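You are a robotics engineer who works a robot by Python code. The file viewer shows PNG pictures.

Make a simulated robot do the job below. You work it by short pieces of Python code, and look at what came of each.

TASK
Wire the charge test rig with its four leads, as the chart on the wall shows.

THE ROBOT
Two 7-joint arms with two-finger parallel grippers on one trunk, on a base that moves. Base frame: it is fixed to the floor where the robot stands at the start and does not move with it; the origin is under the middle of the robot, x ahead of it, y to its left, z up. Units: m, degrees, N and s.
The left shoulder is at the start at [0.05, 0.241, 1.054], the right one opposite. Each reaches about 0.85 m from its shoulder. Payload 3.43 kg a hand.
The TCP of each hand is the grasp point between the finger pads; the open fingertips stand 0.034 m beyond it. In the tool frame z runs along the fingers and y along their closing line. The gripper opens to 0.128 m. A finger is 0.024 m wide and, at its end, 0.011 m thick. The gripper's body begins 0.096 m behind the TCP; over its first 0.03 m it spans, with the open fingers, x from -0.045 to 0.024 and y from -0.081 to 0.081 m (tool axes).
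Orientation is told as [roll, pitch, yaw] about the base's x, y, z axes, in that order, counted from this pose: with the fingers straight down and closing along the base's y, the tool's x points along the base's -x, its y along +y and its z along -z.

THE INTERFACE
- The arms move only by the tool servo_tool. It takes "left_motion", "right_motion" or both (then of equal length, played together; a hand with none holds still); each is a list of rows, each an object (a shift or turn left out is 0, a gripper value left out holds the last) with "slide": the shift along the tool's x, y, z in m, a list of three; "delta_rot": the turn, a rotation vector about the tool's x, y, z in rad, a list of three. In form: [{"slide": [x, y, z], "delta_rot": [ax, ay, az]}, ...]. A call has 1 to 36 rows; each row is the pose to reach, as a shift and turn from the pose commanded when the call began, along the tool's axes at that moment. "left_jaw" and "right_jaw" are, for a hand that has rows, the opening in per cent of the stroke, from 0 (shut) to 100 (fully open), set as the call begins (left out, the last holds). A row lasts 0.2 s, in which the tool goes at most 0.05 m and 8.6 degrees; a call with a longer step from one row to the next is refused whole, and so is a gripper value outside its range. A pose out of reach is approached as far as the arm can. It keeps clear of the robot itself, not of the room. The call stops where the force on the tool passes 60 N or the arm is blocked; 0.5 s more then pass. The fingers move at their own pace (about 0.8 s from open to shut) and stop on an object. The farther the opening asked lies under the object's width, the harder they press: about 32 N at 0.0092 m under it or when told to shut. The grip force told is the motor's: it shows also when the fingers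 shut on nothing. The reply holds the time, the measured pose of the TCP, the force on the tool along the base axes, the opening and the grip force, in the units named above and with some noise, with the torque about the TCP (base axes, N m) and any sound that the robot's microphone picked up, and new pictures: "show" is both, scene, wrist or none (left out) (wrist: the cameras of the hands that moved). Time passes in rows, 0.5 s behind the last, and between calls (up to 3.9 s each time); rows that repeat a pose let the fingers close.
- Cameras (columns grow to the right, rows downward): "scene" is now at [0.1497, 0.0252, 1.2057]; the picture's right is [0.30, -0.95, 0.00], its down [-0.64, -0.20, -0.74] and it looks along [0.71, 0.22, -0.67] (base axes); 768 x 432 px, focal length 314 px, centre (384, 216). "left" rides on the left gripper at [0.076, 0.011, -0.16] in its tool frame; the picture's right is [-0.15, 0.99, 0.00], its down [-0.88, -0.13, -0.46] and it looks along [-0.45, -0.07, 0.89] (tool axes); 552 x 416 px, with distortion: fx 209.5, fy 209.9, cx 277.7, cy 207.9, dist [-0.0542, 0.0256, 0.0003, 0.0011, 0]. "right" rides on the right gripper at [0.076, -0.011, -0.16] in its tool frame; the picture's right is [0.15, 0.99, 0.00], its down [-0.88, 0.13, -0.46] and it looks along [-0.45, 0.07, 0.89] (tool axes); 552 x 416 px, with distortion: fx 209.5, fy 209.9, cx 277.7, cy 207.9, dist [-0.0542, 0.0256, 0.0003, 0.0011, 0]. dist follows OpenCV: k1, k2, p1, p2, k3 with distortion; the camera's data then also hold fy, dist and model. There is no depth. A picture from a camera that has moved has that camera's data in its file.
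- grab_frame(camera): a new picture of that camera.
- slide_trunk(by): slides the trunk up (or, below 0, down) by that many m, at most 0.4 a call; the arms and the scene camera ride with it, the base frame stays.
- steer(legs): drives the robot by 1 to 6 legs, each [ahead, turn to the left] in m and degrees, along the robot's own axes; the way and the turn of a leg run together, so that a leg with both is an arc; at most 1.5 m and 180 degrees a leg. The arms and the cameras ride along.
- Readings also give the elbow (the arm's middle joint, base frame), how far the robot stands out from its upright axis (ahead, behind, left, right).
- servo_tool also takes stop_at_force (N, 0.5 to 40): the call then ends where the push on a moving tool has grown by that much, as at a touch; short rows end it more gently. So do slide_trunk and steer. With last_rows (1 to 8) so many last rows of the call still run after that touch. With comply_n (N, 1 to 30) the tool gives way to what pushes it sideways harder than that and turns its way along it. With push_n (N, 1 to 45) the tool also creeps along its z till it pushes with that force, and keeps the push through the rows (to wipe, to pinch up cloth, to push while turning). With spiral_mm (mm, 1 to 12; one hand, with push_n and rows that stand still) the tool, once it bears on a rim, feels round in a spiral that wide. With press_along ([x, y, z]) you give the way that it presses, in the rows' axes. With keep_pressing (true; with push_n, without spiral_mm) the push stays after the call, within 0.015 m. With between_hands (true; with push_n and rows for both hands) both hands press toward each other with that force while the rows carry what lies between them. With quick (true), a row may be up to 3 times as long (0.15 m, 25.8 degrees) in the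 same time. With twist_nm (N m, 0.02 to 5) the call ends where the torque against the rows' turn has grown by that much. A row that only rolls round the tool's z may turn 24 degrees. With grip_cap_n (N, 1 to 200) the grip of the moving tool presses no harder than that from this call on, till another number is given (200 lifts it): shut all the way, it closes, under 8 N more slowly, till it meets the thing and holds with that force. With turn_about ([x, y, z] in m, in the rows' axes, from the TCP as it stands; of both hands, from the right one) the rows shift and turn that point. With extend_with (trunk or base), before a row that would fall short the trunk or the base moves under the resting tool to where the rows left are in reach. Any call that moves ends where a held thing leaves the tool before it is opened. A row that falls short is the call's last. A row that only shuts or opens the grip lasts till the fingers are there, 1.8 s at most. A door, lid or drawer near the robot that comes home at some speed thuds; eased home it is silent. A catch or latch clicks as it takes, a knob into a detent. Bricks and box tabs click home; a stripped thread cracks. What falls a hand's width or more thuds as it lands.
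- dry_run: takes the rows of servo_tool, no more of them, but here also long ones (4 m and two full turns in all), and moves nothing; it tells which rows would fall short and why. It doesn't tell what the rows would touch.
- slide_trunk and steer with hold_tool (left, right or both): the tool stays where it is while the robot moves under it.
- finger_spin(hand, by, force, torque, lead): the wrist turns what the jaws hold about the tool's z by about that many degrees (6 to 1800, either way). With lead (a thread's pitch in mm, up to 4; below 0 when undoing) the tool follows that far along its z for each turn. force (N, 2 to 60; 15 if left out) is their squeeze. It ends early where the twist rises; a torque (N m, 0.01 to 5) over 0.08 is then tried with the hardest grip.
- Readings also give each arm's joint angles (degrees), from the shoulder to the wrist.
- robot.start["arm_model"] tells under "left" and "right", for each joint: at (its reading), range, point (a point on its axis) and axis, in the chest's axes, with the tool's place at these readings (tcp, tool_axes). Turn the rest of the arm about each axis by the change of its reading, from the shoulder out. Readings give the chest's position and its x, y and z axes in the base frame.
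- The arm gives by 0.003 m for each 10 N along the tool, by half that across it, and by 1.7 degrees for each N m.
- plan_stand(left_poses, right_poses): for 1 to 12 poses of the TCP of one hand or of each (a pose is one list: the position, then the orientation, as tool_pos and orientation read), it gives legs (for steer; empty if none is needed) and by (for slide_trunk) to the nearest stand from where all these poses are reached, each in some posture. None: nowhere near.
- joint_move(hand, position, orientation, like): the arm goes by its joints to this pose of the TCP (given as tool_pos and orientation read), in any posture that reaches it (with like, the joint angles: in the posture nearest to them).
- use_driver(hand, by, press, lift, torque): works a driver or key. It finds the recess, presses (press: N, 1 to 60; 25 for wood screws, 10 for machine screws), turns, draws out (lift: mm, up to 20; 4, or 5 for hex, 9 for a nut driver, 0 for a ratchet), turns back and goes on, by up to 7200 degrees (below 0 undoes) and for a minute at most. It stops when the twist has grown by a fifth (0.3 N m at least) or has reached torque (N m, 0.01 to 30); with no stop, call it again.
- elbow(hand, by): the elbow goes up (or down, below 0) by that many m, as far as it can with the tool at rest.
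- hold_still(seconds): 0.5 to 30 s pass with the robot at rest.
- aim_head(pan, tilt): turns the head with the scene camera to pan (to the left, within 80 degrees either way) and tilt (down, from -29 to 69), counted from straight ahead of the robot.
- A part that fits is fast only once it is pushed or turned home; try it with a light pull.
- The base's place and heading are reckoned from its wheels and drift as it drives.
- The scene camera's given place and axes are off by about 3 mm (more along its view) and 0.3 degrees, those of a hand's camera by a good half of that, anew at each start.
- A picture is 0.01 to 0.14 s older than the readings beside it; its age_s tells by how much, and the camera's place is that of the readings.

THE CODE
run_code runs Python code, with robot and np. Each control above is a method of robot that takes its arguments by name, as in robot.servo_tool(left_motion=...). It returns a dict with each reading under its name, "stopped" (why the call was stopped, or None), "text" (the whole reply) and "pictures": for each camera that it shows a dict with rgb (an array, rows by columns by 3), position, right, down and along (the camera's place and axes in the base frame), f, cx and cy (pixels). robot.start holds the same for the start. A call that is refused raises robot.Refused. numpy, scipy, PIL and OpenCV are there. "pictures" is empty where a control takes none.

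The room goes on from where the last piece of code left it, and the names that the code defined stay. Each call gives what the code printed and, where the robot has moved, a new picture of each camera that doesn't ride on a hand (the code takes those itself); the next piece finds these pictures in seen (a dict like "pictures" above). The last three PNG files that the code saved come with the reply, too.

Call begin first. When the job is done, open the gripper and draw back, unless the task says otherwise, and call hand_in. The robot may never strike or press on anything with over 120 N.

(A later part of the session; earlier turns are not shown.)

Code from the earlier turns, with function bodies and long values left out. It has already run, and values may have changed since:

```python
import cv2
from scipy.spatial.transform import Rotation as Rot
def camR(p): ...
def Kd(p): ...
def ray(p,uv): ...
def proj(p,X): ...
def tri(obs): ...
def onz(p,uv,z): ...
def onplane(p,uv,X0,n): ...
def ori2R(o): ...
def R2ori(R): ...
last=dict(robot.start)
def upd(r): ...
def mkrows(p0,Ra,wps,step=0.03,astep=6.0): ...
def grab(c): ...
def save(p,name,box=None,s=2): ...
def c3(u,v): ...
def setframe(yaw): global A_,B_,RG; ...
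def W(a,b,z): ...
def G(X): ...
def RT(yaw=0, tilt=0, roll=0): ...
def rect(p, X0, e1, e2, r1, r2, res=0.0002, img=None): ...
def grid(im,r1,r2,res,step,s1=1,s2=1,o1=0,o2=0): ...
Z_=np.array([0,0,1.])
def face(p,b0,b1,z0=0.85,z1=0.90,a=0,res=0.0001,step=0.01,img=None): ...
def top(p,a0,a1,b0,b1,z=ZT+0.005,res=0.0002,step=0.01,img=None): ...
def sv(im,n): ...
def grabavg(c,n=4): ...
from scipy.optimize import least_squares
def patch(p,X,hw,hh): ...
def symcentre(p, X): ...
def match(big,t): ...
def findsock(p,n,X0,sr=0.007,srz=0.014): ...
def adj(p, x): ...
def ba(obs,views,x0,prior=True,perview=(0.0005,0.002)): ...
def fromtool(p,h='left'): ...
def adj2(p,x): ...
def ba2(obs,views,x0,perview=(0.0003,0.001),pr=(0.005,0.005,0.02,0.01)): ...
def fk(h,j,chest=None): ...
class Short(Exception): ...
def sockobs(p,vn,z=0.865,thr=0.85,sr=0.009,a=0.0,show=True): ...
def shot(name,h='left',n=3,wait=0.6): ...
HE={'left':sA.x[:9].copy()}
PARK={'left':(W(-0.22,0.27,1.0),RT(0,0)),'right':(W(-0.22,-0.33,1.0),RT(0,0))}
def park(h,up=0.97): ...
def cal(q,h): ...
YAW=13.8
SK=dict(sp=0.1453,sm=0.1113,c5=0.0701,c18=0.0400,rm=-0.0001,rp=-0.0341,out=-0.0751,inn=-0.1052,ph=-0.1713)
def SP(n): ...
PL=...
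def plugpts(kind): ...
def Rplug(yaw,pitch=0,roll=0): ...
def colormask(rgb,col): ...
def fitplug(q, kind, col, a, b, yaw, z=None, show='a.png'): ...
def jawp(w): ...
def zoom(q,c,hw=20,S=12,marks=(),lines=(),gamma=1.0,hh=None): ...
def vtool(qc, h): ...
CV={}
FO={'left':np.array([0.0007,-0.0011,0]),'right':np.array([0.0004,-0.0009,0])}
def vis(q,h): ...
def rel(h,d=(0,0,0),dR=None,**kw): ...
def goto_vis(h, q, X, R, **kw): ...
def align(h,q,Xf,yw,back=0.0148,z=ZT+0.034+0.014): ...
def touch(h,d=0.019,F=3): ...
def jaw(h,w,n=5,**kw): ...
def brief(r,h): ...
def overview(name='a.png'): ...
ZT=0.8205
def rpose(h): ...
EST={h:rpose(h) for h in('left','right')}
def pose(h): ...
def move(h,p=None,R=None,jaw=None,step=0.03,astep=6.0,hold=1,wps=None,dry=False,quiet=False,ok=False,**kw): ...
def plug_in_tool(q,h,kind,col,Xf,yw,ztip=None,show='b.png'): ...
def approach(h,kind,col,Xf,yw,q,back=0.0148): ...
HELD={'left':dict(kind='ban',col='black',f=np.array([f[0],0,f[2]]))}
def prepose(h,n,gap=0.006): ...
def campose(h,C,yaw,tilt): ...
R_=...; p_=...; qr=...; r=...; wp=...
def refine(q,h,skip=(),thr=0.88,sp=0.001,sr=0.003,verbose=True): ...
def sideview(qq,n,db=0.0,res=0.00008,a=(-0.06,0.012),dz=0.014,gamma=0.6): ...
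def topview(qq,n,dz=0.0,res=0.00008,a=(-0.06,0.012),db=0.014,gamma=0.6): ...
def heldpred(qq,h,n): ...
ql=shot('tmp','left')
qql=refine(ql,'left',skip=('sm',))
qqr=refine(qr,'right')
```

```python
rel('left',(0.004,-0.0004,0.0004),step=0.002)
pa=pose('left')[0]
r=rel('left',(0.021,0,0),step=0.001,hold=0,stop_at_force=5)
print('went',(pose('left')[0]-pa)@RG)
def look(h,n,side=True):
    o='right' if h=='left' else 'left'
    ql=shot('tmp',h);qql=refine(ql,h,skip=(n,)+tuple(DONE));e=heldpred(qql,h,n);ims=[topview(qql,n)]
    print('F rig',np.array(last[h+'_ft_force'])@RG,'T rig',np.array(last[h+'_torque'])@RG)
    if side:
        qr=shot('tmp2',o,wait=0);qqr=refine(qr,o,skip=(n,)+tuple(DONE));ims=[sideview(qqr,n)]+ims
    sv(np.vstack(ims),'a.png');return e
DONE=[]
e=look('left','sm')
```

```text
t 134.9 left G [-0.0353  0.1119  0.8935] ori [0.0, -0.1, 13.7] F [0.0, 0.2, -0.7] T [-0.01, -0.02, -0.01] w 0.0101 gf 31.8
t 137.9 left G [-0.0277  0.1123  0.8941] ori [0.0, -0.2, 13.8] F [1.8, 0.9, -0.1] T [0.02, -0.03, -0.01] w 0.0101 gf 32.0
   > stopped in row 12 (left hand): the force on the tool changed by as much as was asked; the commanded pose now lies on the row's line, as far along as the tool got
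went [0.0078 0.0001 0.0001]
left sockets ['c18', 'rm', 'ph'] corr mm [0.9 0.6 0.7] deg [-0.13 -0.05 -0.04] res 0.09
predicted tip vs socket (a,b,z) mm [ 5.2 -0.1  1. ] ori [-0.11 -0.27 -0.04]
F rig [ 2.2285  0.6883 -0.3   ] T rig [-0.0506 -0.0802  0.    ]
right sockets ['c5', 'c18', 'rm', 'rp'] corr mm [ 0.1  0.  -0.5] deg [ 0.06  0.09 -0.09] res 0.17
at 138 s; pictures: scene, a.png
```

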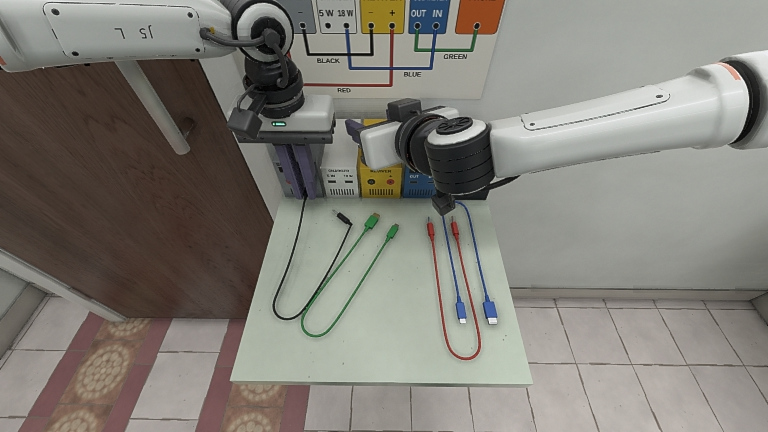

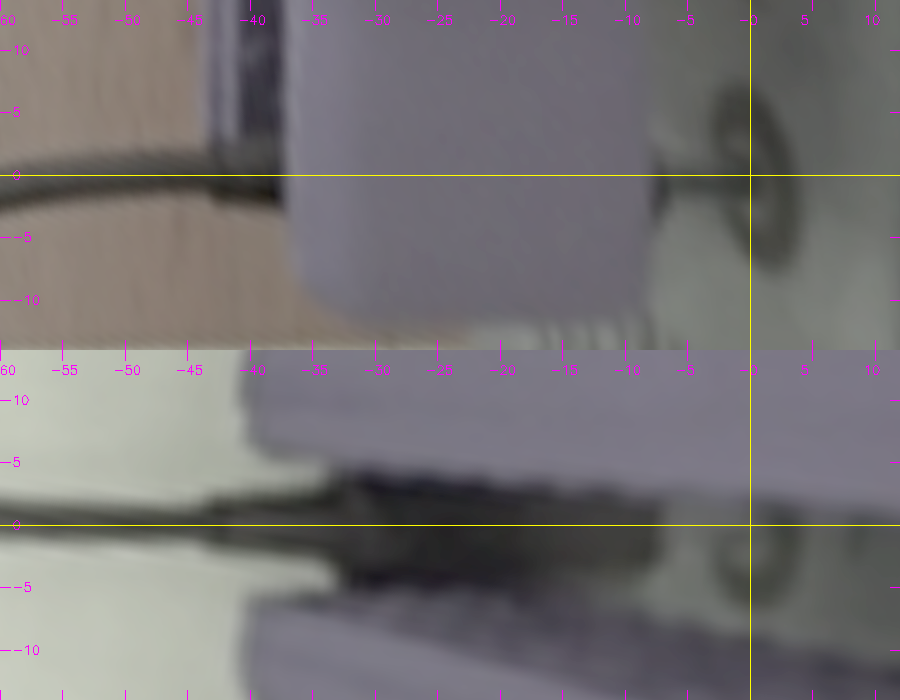

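```python
pa=pose('left')[0]
for i in range(7):
    r=rel('left',(0.002,0,0),step=0.001,hold=3,quiet=True)
    F=np.array(r['left_ft_force'])@RG;print(i,G(r['left_tool_pos']),F,[l for l in r['text'].split('\n') if 'sound' in l or 'heard' in l or 'click' in l])
    if F[0]<-16 or abs(F[1])>8 or abs(F[2])>8: break
e=look('left','sm')
```

```text
0 [-0.0262  0.1117  0.8941] [-2.6936  0.3527  2.4   ] []
1 [-0.0235  0.1117  0.8955] [-3.8845  0.9541  3.5   ] []
2 [-0.0231  0.1106  0.8949] [-5.2935  1.5062  4.    ] []
3 [-0.0226  0.1129  0.8943] [-7.1847  1.3528  3.2   ] []
4 [-0.0208  0.112   0.8941] [-10.2361   0.2488   4.1   ] []
5 [-0.0199  0.1111  0.8933] [-9.0469  0.0597  3.5   ] []
6 [-0.0183  0.1107  0.8947] [-8.9276  0.5453  4.4   ] ['heard: snap']
left sockets ['c18', 'rm'] corr mm [0.3 0.4 0.2] deg [-0.04  0.03 -0.05] res 0.05
predicted tip vs socket (a,b,z) mm [14.7 -0.5  0.2] ori [ 0.06  0.34 -0.02]
F rig [-8.2717  0.2812  3.6   ] T rig [0.0382 0.1554 0.02  ]
right sockets ['c5', 'c18', 'rm', 'rp'] corr mm [-0.5 -0.2 -0.2] deg [ 0.04  0.12 -0.03] res 0.17
at 147 s; pictures: scene, a.png
```

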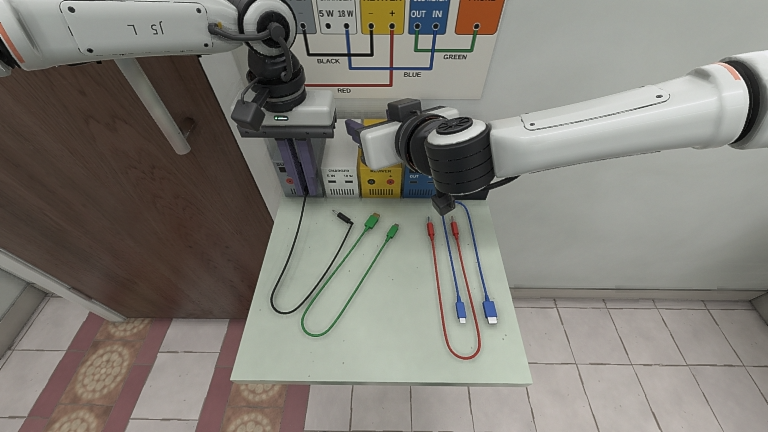

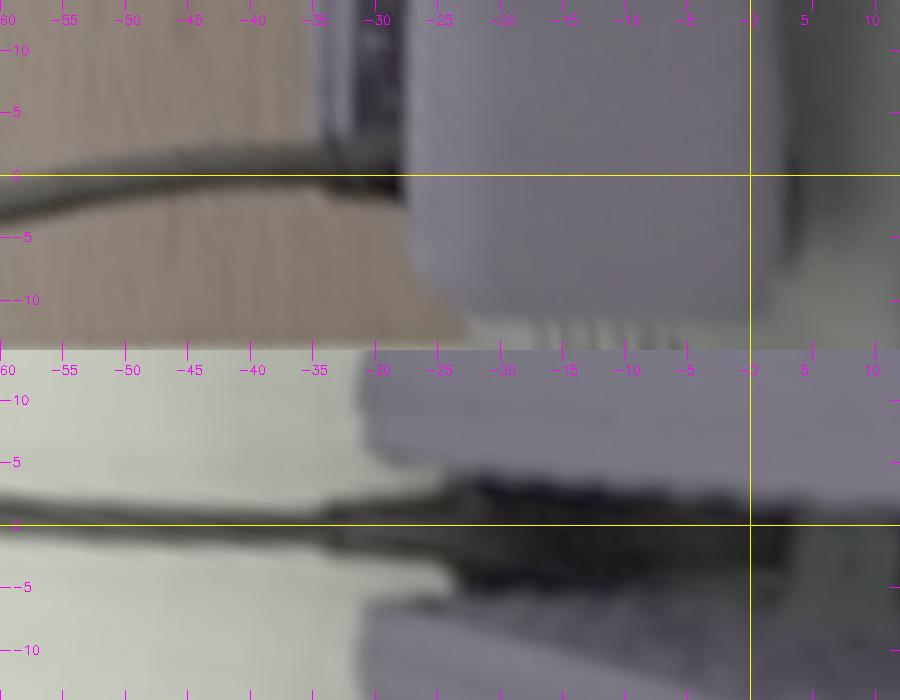

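```python
def push(h,n,d=0.002,Fmax=16,Flat=8):
    snap=False
    for i in range(n):
        r=rel(h,(d,0,0),step=0.001,hold=3,quiet=True)
        F=np.array(r[h+'_ft_force'])@RG;hd=[l for l in r['text'].split('\n') if 'heard' in l];snap|=bool(hd)
        print(i,G(r[h+'_tool_pos']),np.round(F,1),hd)
        if F[0]<-Fmax or abs(F[1])>Flat or abs(F[2])>Flat: break
    return F,snap
F,s_=push('left',3,0.0015,14)
e=look('left','sm')
```

```text
0 [-0.0182  0.1106  0.8947] [-10.6   1.    4.7] []
1 [-0.018   0.1106  0.8948] [-13.8   1.6   5.1] []
2 [-0.0165  0.1106  0.8943] [-18.    2.2   3.6] []
left sockets ['c18', 'rm'] corr mm [-0.7  0.1 -0.4] deg [0.08 0.   0.  ] res 0.04
predicted tip vs socket (a,b,z) mm [15.2 -0.8 -0.7] ori [ 0.25  1.02 -0.06]
F rig [-18.3255   3.3685   3.9   ] T rig [0.0688 0.3641 0.11  ]
right sockets ['c5', 'c18', 'rm', 'rp'] corr mm [-0.4  0.2  0. ] deg [ 0.02  0.13 -0.02] res 0.16
at 151 s; pictures: scene, a.png
```

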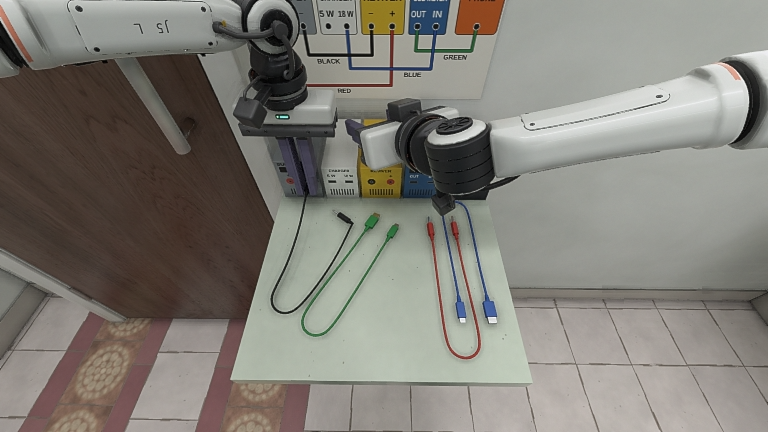

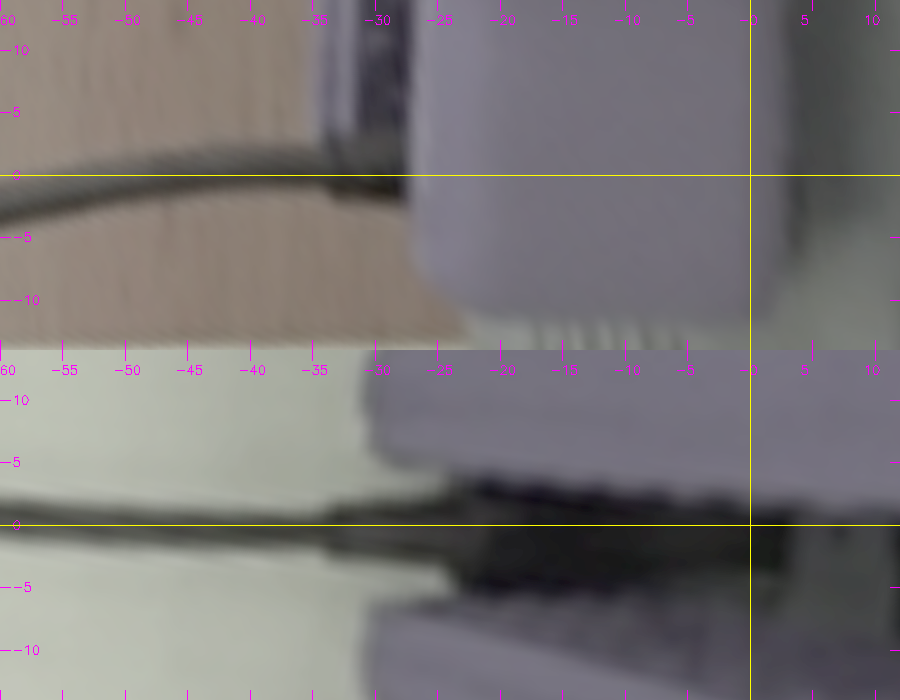

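```python
def relax(h,target=-1.5):
    for i in range(5):
        F=np.array(last[h+'_ft_force'])@RG
        if F[0]>target-1.5 and abs(F[1])<2.5 and abs(F[2])<2.5: break
        d=np.array([min(0,(F[0]-target))/2800,F[1]/5000,F[2]/6000])
        r=rel(h,d,step=0.002,hold=3,quiet=True);print('relax',np.round(d*1e3,1),np.round(np.array(r[h+'_ft_force'])@RG,1))
def release(h,n,w):
    relax(h);jaw(h,w);EST[h]=(0.5*(EST[h][0]+rpose(h)[0]) if np.linalg.norm(EST[h][0]-rpose(h)[0])<0.002 else rpose(h)[0],EST[h][1])
    rel(h,(-0.002,0,0.03),step=0.005,stop_at_force=4)
    DONE.append(n);HELD.pop(h,None)
release('left','sm',0.016)
rel('left',(-0.02,0,0.03))
qr=shot('tmp2','right');qqr=refine(qr,'right',skip=DONE);sv(sideview(qqr,'sm'),'a.png')
```

```text
relax [-6.   0.7  0.6] [-2.9 -0.7 -1. ]
t 153.7 left G [-0.0152  0.1111  0.8947] ori [0.2, -0.1, 13.7] F [0.1, -0.8, -0.3] T [-0.03, 0.01, 0.02] w 0.0162 gf 0.0
t 155.5 left G [-0.0167  0.113   0.9226] ori [0.1, -0.2, 13.7] F [-0.7, -0.5, -0.1] T [0.02, 0.0, -0.05] w 0.0162 gf 0.1
t 156.4 left G [-0.038   0.1115  0.9524] ori [0.2, -0.2, 13.7] F [-0.6, 0.5, 0.9] T [0.02, 0.01, 0.03] w 0.0162 gf 0.1
right sockets ['c5', 'c18', 'rm', 'rp'] corr mm [-0.3 -0.  -0.4] deg [ 0.04  0.08 -0.01] res 0.16
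at 157 s; pictures: scene, a.png
```

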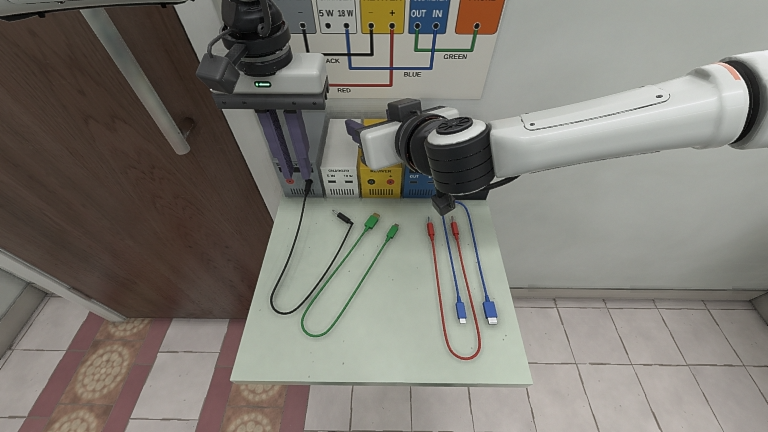

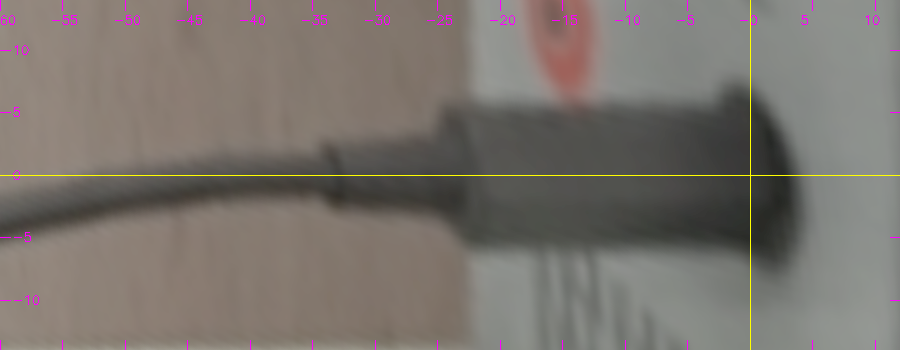

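```python
def side_out(h):
    p,R=pose(h);sg=-1 if h=='right' else 1
    move(h,wps=[(p+np.array([0,0,0.03])+B_*0.04*sg,R),(W(-0.05,0.2*sg-0.03*(h=='right')+0.03*(h=='left'),1.03),RT(-10*sg,35)),PARK[h]],quiet=True)
side_out('right')
move('left',wps=[(W(-0.08,0.05,0.96),RT()),(W(-0.076,-0.104,0.95),RT(3)),(W(-0.076,-0.104,0.895),RT(3))],jaw=jawp(0.022))
q=shot('tmp');Xf,yw=fitplug(cal(q,'left'),'ban','red',-0.07,-0.104,3,show='b.png');save(q,'a.png',s=2)
print(last['left_joint angles'])
```

```text
t 163.4 left G [-0.0742 -0.1018  0.8951] ori [0.0, -0.3, 16.8] F [-0.3, 0.3, 0.1] T [-0.03, -0.02, -0.01] w 0.0223 gf 0.1
plug front [-0.0645 -0.1029  0.825 ] yaw 3.1 centre [-0.0764 -0.1036  0.825 ]
[101.1, -4.8, -106.1, 70.5, -74.0, 77.9, -105.7]
at 164 s; pictures: scene, b.png, a.png
```

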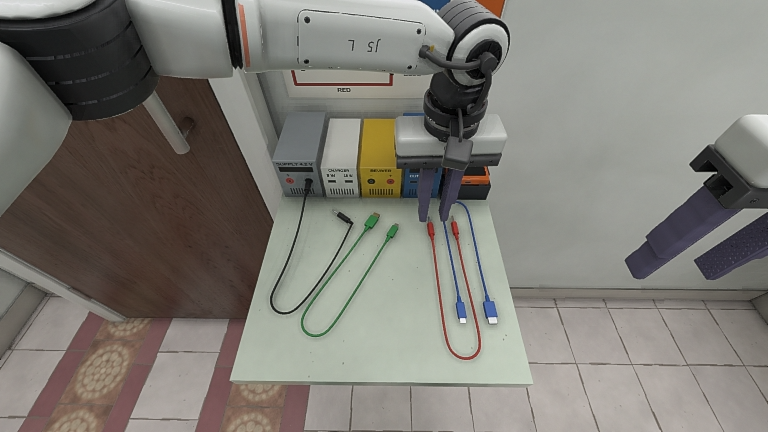

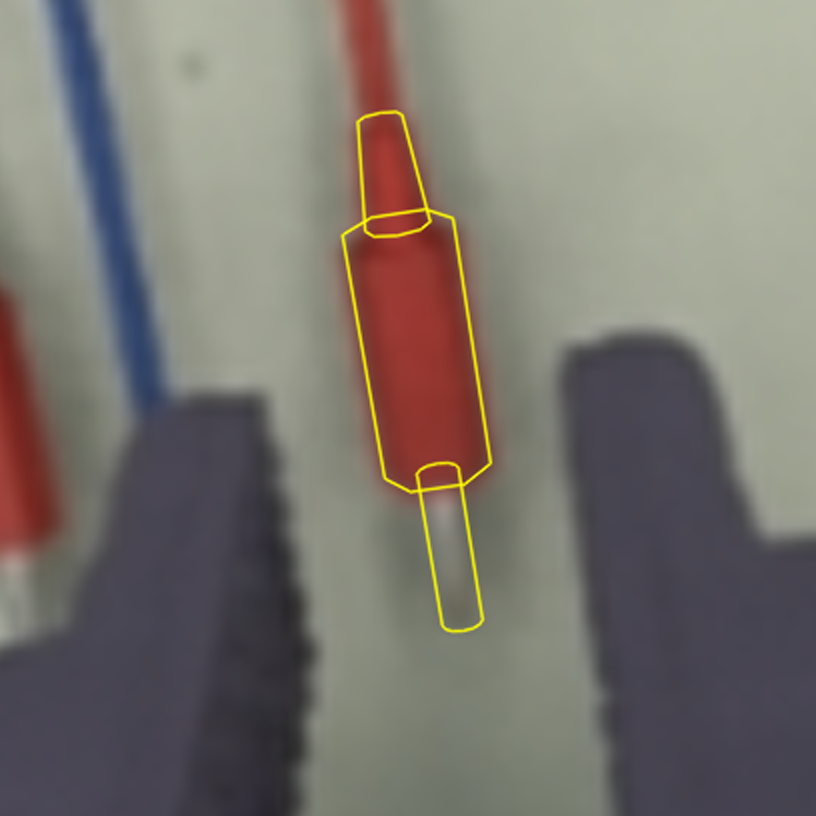

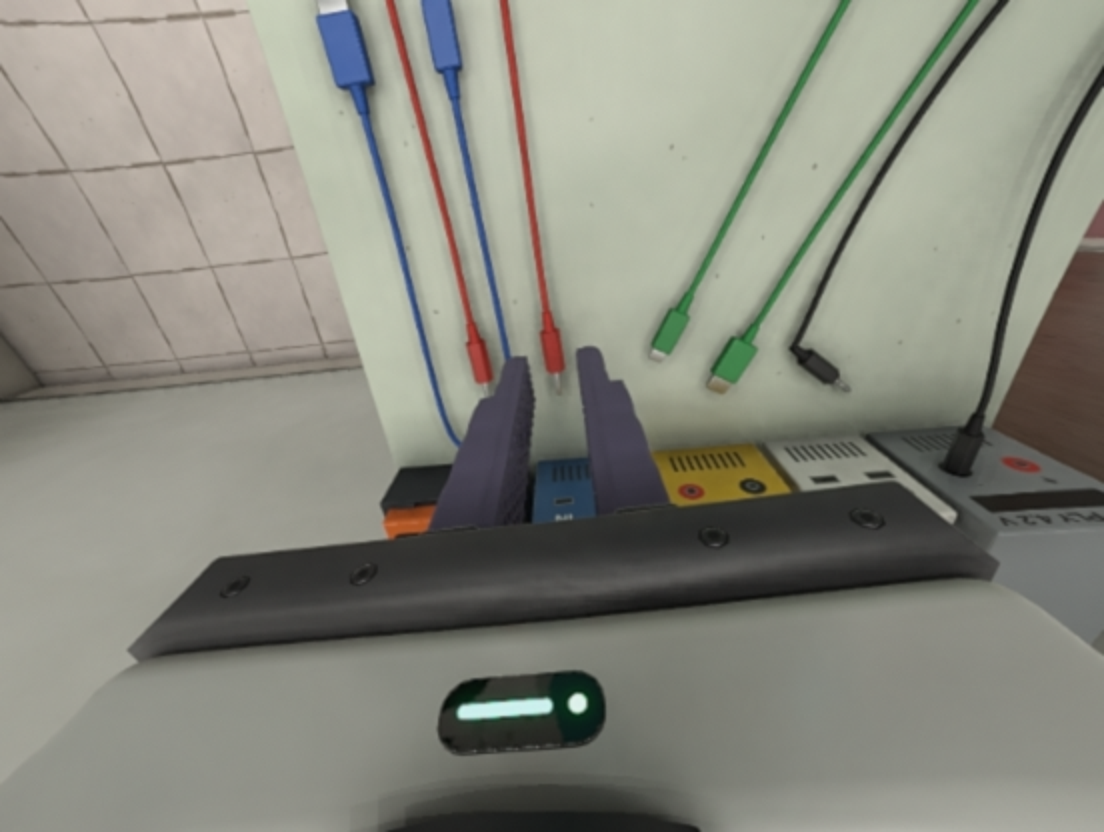

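```python
Xf,yw=approach('left','ban','red',Xf,yw,q,back=0.0140)
rel('left',(0,0,0.0008))
q=shot('tmp');Xf,yw,f,dy=plug_in_tool(q,'left','ban','red',Xf,yw,ztip=0.0008)
```

```text
plug front [-0.0645 -0.1037  0.825 ] yaw 3.0 centre [-0.0765 -0.1043  0.825 ]
  front in tool [-0.0149  0.0015  0.0404] dyaw -0.5
t 170.0 left G [-0.079  -0.1045  0.8543] ori [0.1, 0.1, 17.3] F [0.7, -0.4, 0.3] T [-0.02, 0.02, -0.01] w 0.0223 gf 0.1
   > stopped in row 20 (left hand): the force on the tool changed by as much as was asked; the commanded pose now lies on the row's line, as far along as the tool got
t 170.8 left G [-0.0782 -0.1056  0.8558] ori [0.1, 0.1, 17.3] F [0.5, 0.6, 0.2] T [-0.02, 0.01, 0.01] w 0.0223 gf 0.1
plug front [-0.0641 -0.1021  0.825 ] yaw 3.1 centre [-0.076  -0.1028  0.825 ]
  front in tool [-0.0152  0.0017  0.0303] dyaw -0.3
at 171 s; pictures: scene, b.png
```

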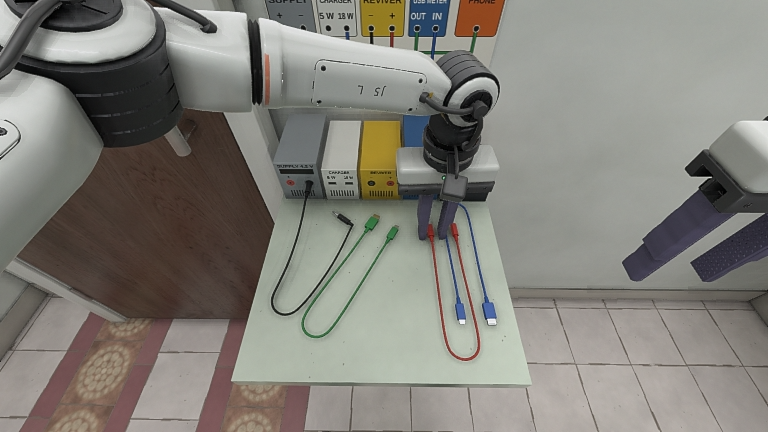

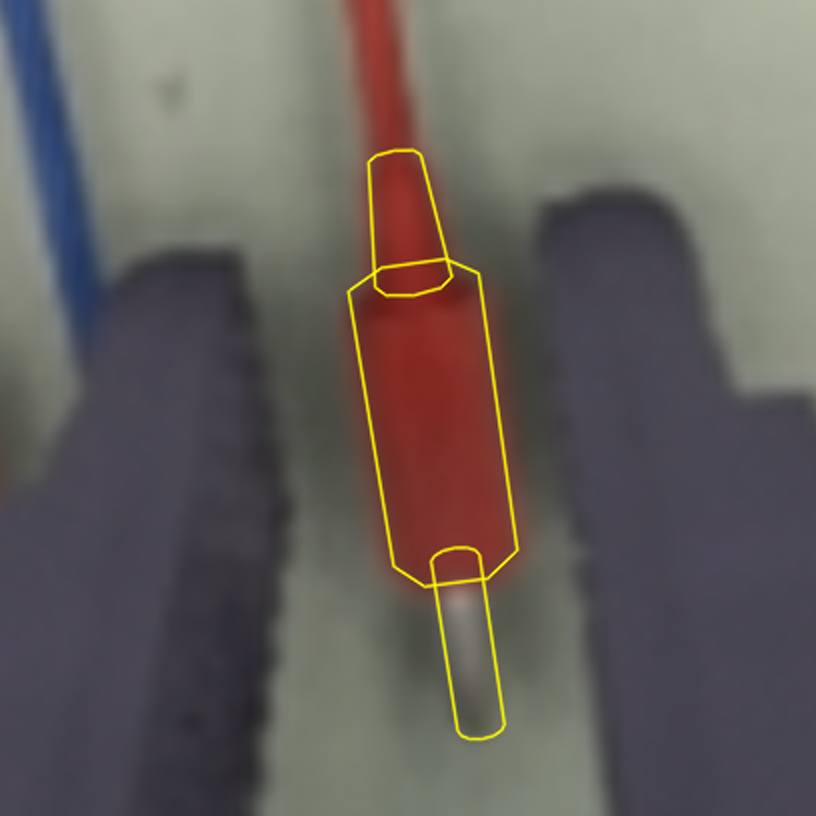

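```python
rel('left',(0,0.001,0),quiet=True)
jaw('left',0.0)
HELD['left']=dict(kind='ban',col='red',f=np.array([f[0]-0.0005,0,f[2]]))
wp=[(W(-0.085,-0.102,0.90),RT(3)),(W(-0.12,-0.09,0.98),RT(3,8)),(W(-0.15,-0.06,1.06),RT(10,20))]
r=move('left',wps=wp,dry=True,step=0.012)
if 'every row' in r['text']: move('left',wps=wp,step=0.012)
q=shot('tmp');save(q,'a.png',s=2)
qr=shot('tmp2','right',wait=0);save(qr,'b.png',s=2)
```

```text
t 173.7 left G [-0.0796 -0.1034  0.8537] ori [0.2, 0.1, 17.2] F [0.8, 0.3, 0.3] T [-0.03, -0.03, 0.0] w 0.0102 gf 31.5
every row is in reach
t 178.4 left G [-0.1509 -0.0595  1.0587] ori [0.0, -20.1, 23.8] F [0.6, -1.2, 1.2] T [-0.02, 0.0, 0.03] w 0.0102 gf 31.8
at 179 s; pictures: scene, a.png, b.png
```

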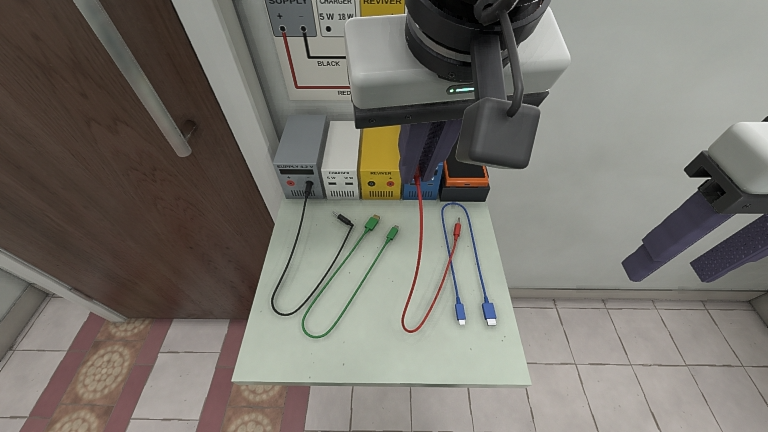

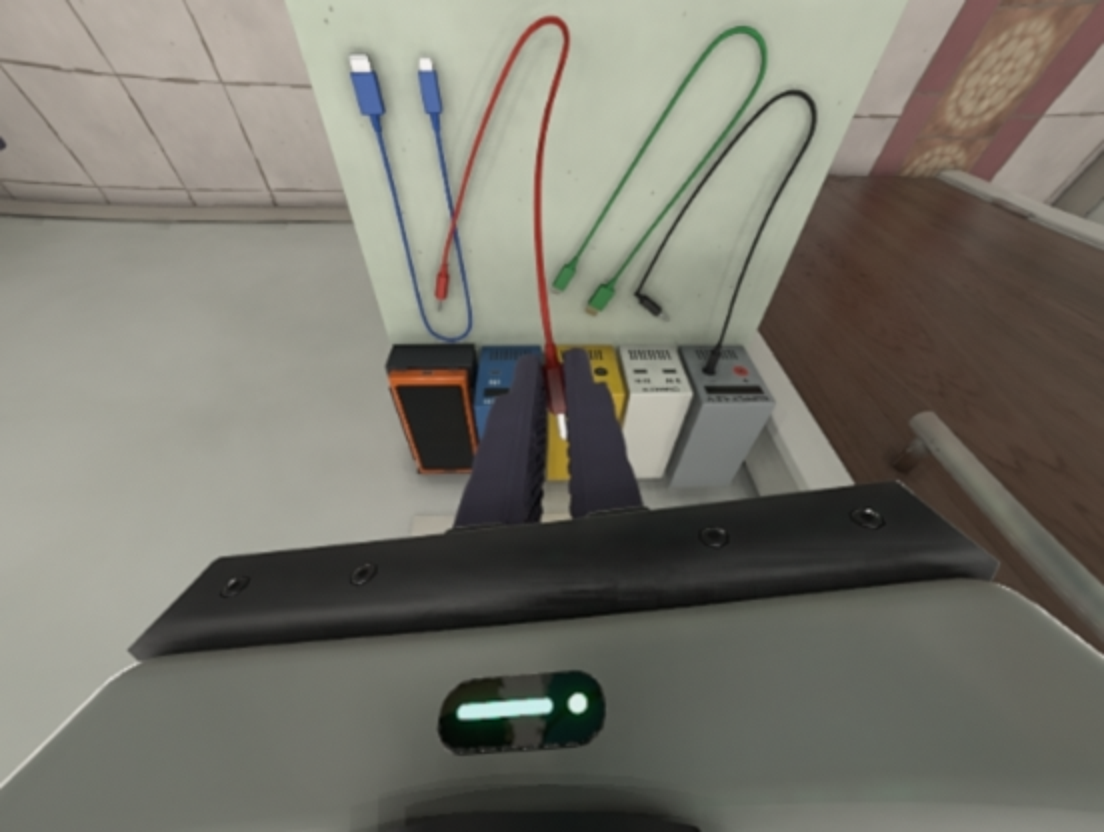

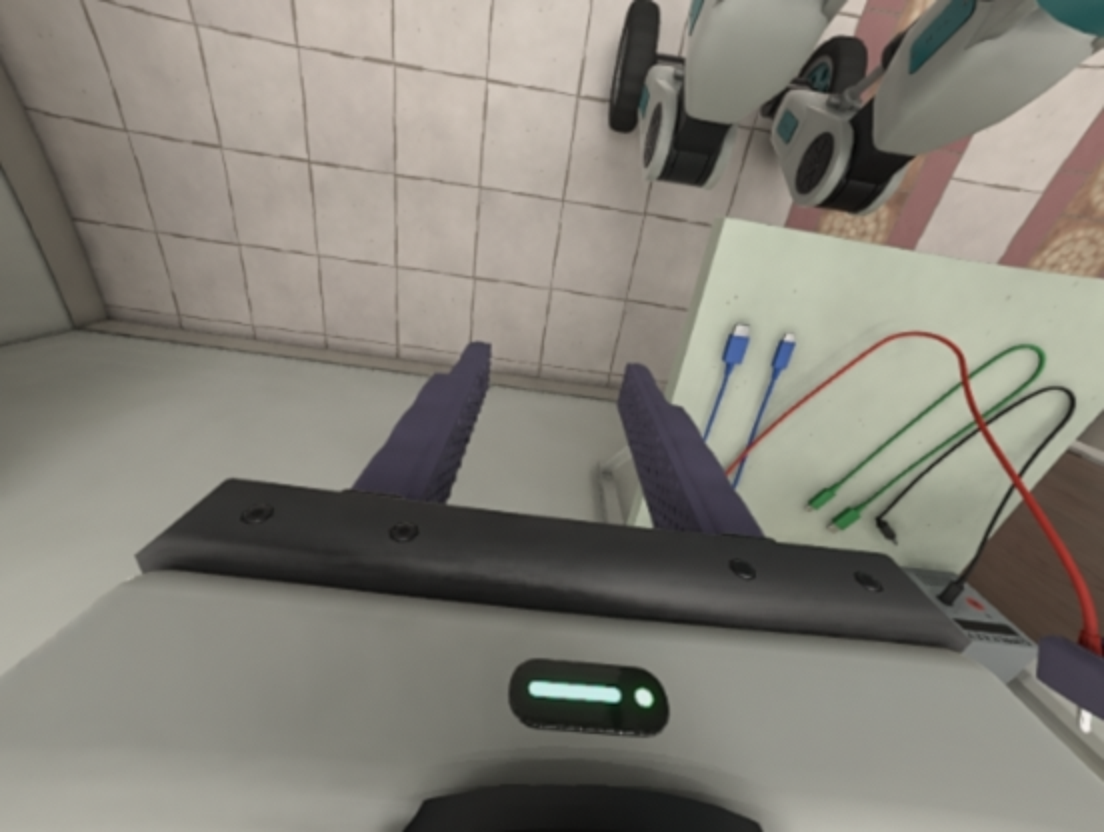

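```python
pp,RR=prepose('left','sp',0.007)
wp=[(W(-0.12,0.05,1.04),RT(15,15)),(W(-0.07,0.135,0.97),RT(8,5)),(pp+Z_*0.03+B_*0.003,RR),(pp,RR)]
r=move('left',wps=wp,dry=True,step=0.013)
if 'every row' in r['text']: move('left',wps=wp,step=0.013)
print(last['left_joint angles'],G(last['left_elbow']))
def side_in(h,bs):
    sg=-1 if h=='right' else 1
    p_,R_=campose(h,(-0.11,bs+0.206*sg,0.955),-25*sg,64)
    g=G(p_)
    wp=[(W(-0.06,g[1]+0.17*sg,1.03),RT(-10*sg,35)),(p_+np.array([0,0,0.03])+B_*0.04*sg,R_),(p_,R_)]
    r=move(h,wps=wp,dry=True)
    if 'every row' in r['text']: move(h,wps=wp,jaw=50)
    return 'every row' in r['text']
qs=overview('b.png')
side_in('right',0.135)
e=look('left','sp')
```

```text
every row is in reach
t 184.9 left G [-0.0377  0.1467  0.8923] ori [0.1, -0.2, 14.0] F [0.7, 0.4, 0.1] T [0.02, -0.01, -0.01] w 0.0102 gf 31.4
[103.4, 32.9, -111.1, 90.3, -78.8, 76.5, -126.6] [-0.2291  0.367   1.1975]
every row is in reach
t 188.9 right G [0.0423 0.0157 0.9545] ori [-0.5, -64.1, 39.4] F [0.4, 0.5, -0.8] T [-0.01, 0.0, 0.03] w 0.0639 gf 0.0
left sockets ['c5', 'c18', 'rm', 'rp'] corr mm [ 0.9  0.3 -0.2] deg [-0.06  0.11 -0.03] res 0.07
predicted tip vs socket (a,b,z) mm [-5.9  0.5 -1. ] ori [ 0.14 -0.18  0.17]
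F rig [-0.2913  0.0716  0.2   ] T rig [ 0.017  -0.0145 -0.02  ]
right sockets ['c5', 'c18', 'rm', 'rp'] corr mm [ 0.   0.8 -0.7] deg [ 0.04  0.11 -0.03] res 0.17
at 189 s; pictures: scene, b.png, a.png
```

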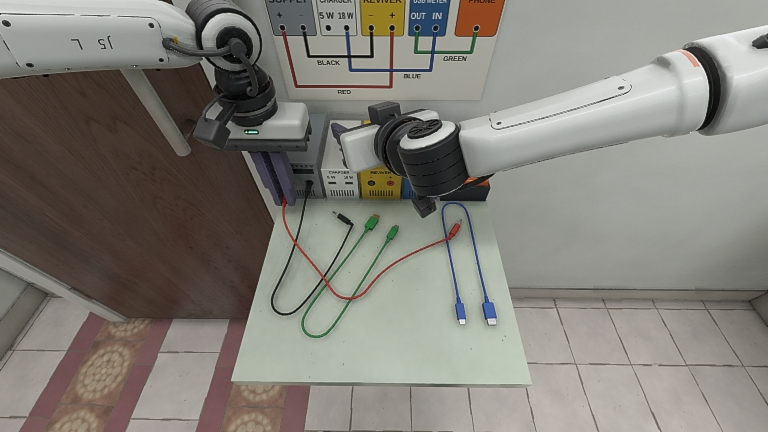

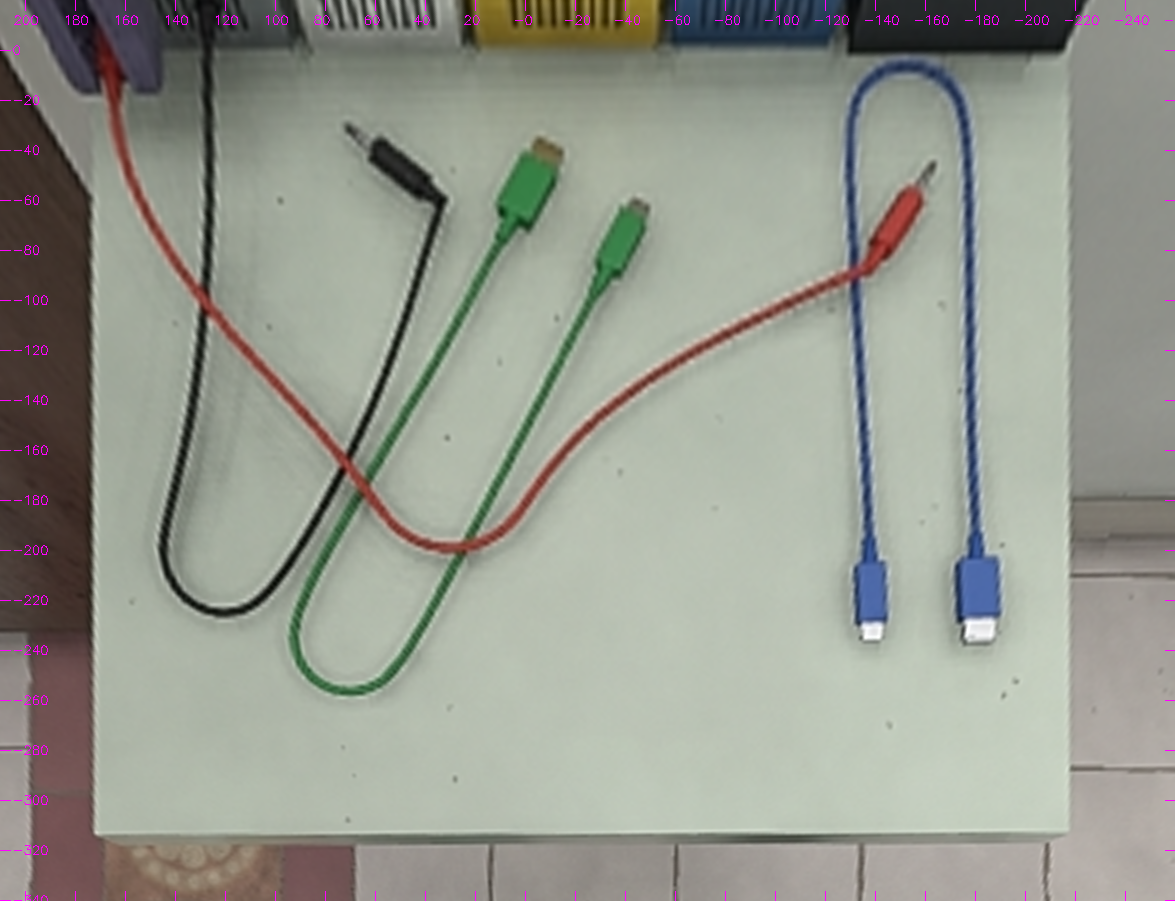

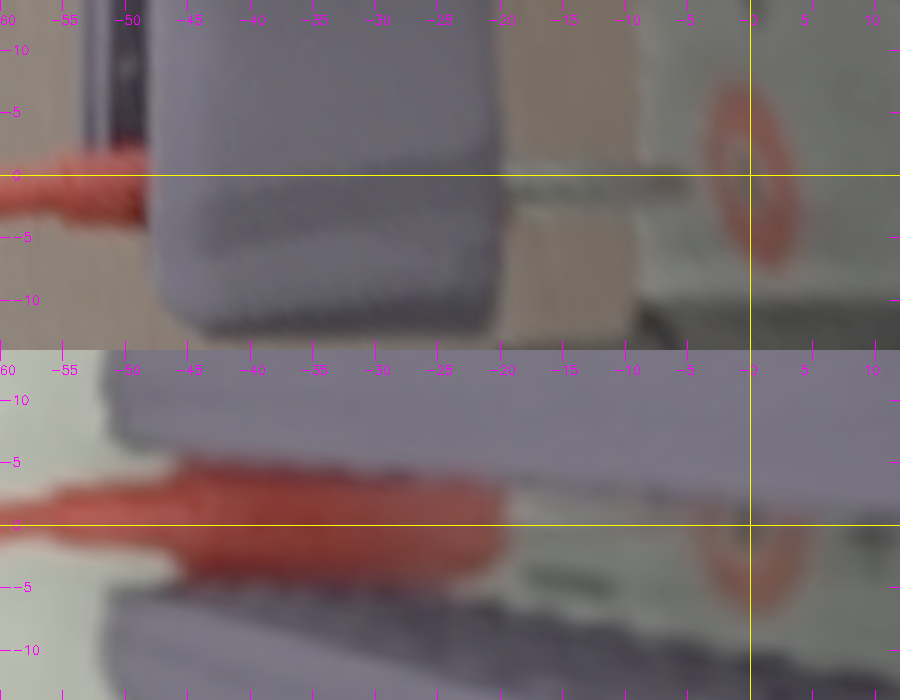

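```python
rel('left',(0.003,-0.0004,0.0009),step=0.002,quiet=True)
F,s_=push('left',4,0.002,7,5)
e=look('left','sp')
if e[0]>0.0025 and F[0]>-7:
    F,s_=push('left',12,0.002,14,8)
    e=look('left','sp')
```

```text
0 [-0.0348  0.1464  0.8929] [-0.6  0.2  0.1] []
1 [-0.0311  0.1472  0.8943] [ 0.3 -0.8  0.7] []
2 [-0.0282  0.1446  0.8943] [-2.3 -0.8 -0.8] []
3 [-0.0271  0.1458  0.8937] [-2.7 -0.3  0.1] []
left sockets ['c5', 'c18', 'rm'] corr mm [0.3 0.1 0. ] deg [-0.03  0.03 -0.02] res 0.06
predicted tip vs socket (a,b,z) mm [ 4.5 -0.2 -0.3] ori [ 0.02 -0.1   0.17]
F rig [-2.5454 -0.3015  0.2   ] T rig [ 0.0167  0.068  -0.01  ]
right sockets ['c5', 'c18', 'rm', 'rp'] corr mm [-0.   0.7 -0.6] deg [ 0.04  0.11 -0.03] res 0.16
0 [-0.025   0.1447  0.8943] [-2.3 -1.2 -0.3] []
1 [-0.0241  0.1461  0.8936] [-3.3 -1.4 -1. ] []
2 [-0.0223  0.1456  0.8938] [-4.7 -1.3 -1. ] []
3 [-0.0218  0.1465  0.8948] [-7.7 -1.4 -1.2] []
4 [-0.0211  0.1456  0.8951] [-8.5 -1.6 -0.8] []
5 [-0.0178  0.146   0.8937] [-7.8 -0.3 -1.2] []
6 [-0.017   0.1456  0.8928] [-9.4 -1.   1.3] ['heard: snap']
7 [-0.0168  0.1455  0.8929] [-15.2   0.    1.4] []
left sockets ['c5', 'c18', 'rm'] corr mm [0.  0.  0.2] deg [-0.02 -0.02 -0.02] res 0.07
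predicted tip vs socket (a,b,z) mm [15.4 -0.4 -0.4] ori [0.19 0.7  0.07]
F rig [-14.0695   0.5726   1.8   ] T rig [-0.0061  0.3104  0.01  ]
right sockets ['c5', 'c18', 'rm', 'rp'] corr mm [-0.4  0.4 -0.6] deg [ 0.06  0.14 -0.04] res 0.17
at 205 s; pictures: scene, a.png
```

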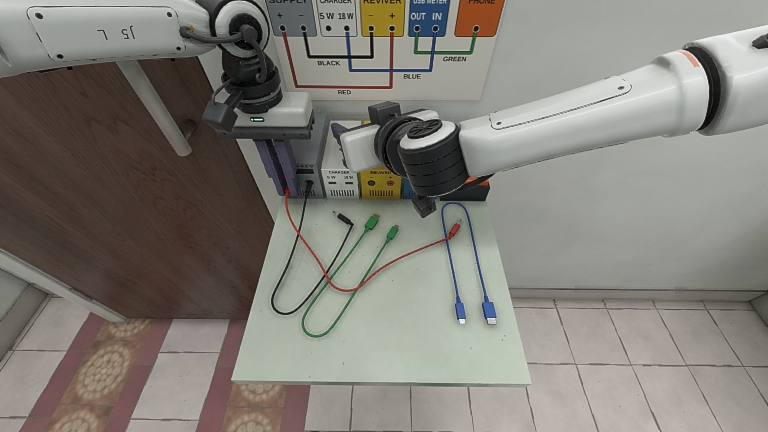

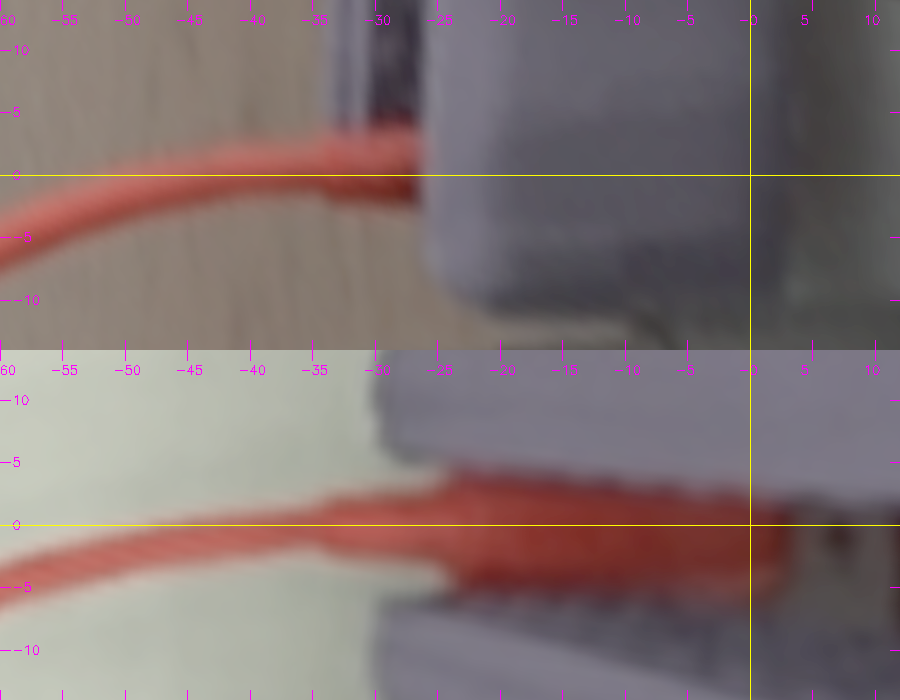

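```python
release('left','sp',0.016)
rel('left',(-0.02,0,0.04))
qr=shot('tmp2','right');qqr=refine(qr,'right',skip=DONE);sv(sideview(qqr,'sp'),'b.png')
park('left')
p,R=pose('right')
move('right',wps=[(p+Z_*0.04-B_*0.04,R),(W(-0.08,-0.11,1.0),RT(0,25)),(W(-0.10,-0.11,0.92),RT(-65,0))],jaw=jawp(0.016),astep=7)
q=shot('tmp','right');save(q,'c.png',s=2)
sv(top(refine(q,'right',skip=DONE),-0.2,0.0,-0.21,0.03,z=ZT+0.003,res=0.0002),'a.png')
```

```text
relax [-4.5  0.1  0.3] [-4.5 -1.1  0.1]
relax [-1.1 -0.2  0. ] [-1.6 -0.6 -2.6]
relax [-0.  -0.1 -0.4] [-2.1 -1.  -1.9]
t 209.2 left G [-0.0164  0.1456  0.8927] ori [0.2, -0.4, 13.9] F [0.3, 0.3, -0.3] T [0.0, -0.03, -0.01] w 0.0162 gf 0.0
t 211.0 left G [-0.0173  0.1459  0.9253] ori [0.2, -0.4, 13.9] F [-0.3, 0.4, 0.2] T [-0.01, 0.02, 0.01] w 0.0162 gf 0.0
t 211.9 left G [-0.0375  0.1453  0.9655] ori [0.2, -0.4, 13.9] F [0.0, 1.2, 0.1] T [0.0, 0.02, 0.01] w 0.0162 gf 0.1
right sockets ['c5', 'c18', 'rm', 'rp'] corr mm [-0.   0.5 -0.8] deg [ 0.06  0.12 -0.05] res 0.15
t 218.8 right G [-0.1005 -0.1108  0.9187] ori [0.0, -0.1, -51.4] F [0.1, 0.6, -0.2] T [0.03, -0.02, -0.01] w 0.0159 gf 0.0
right sockets ['c5', 'c18', 'rm', 'rp', 'out'] corr mm [ 0.6 -0.3 -1.4] deg [-0.04 -0.09  0.02] res 0.07
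at 219 s; pictures: scene, b.png, c.png, a.png
```

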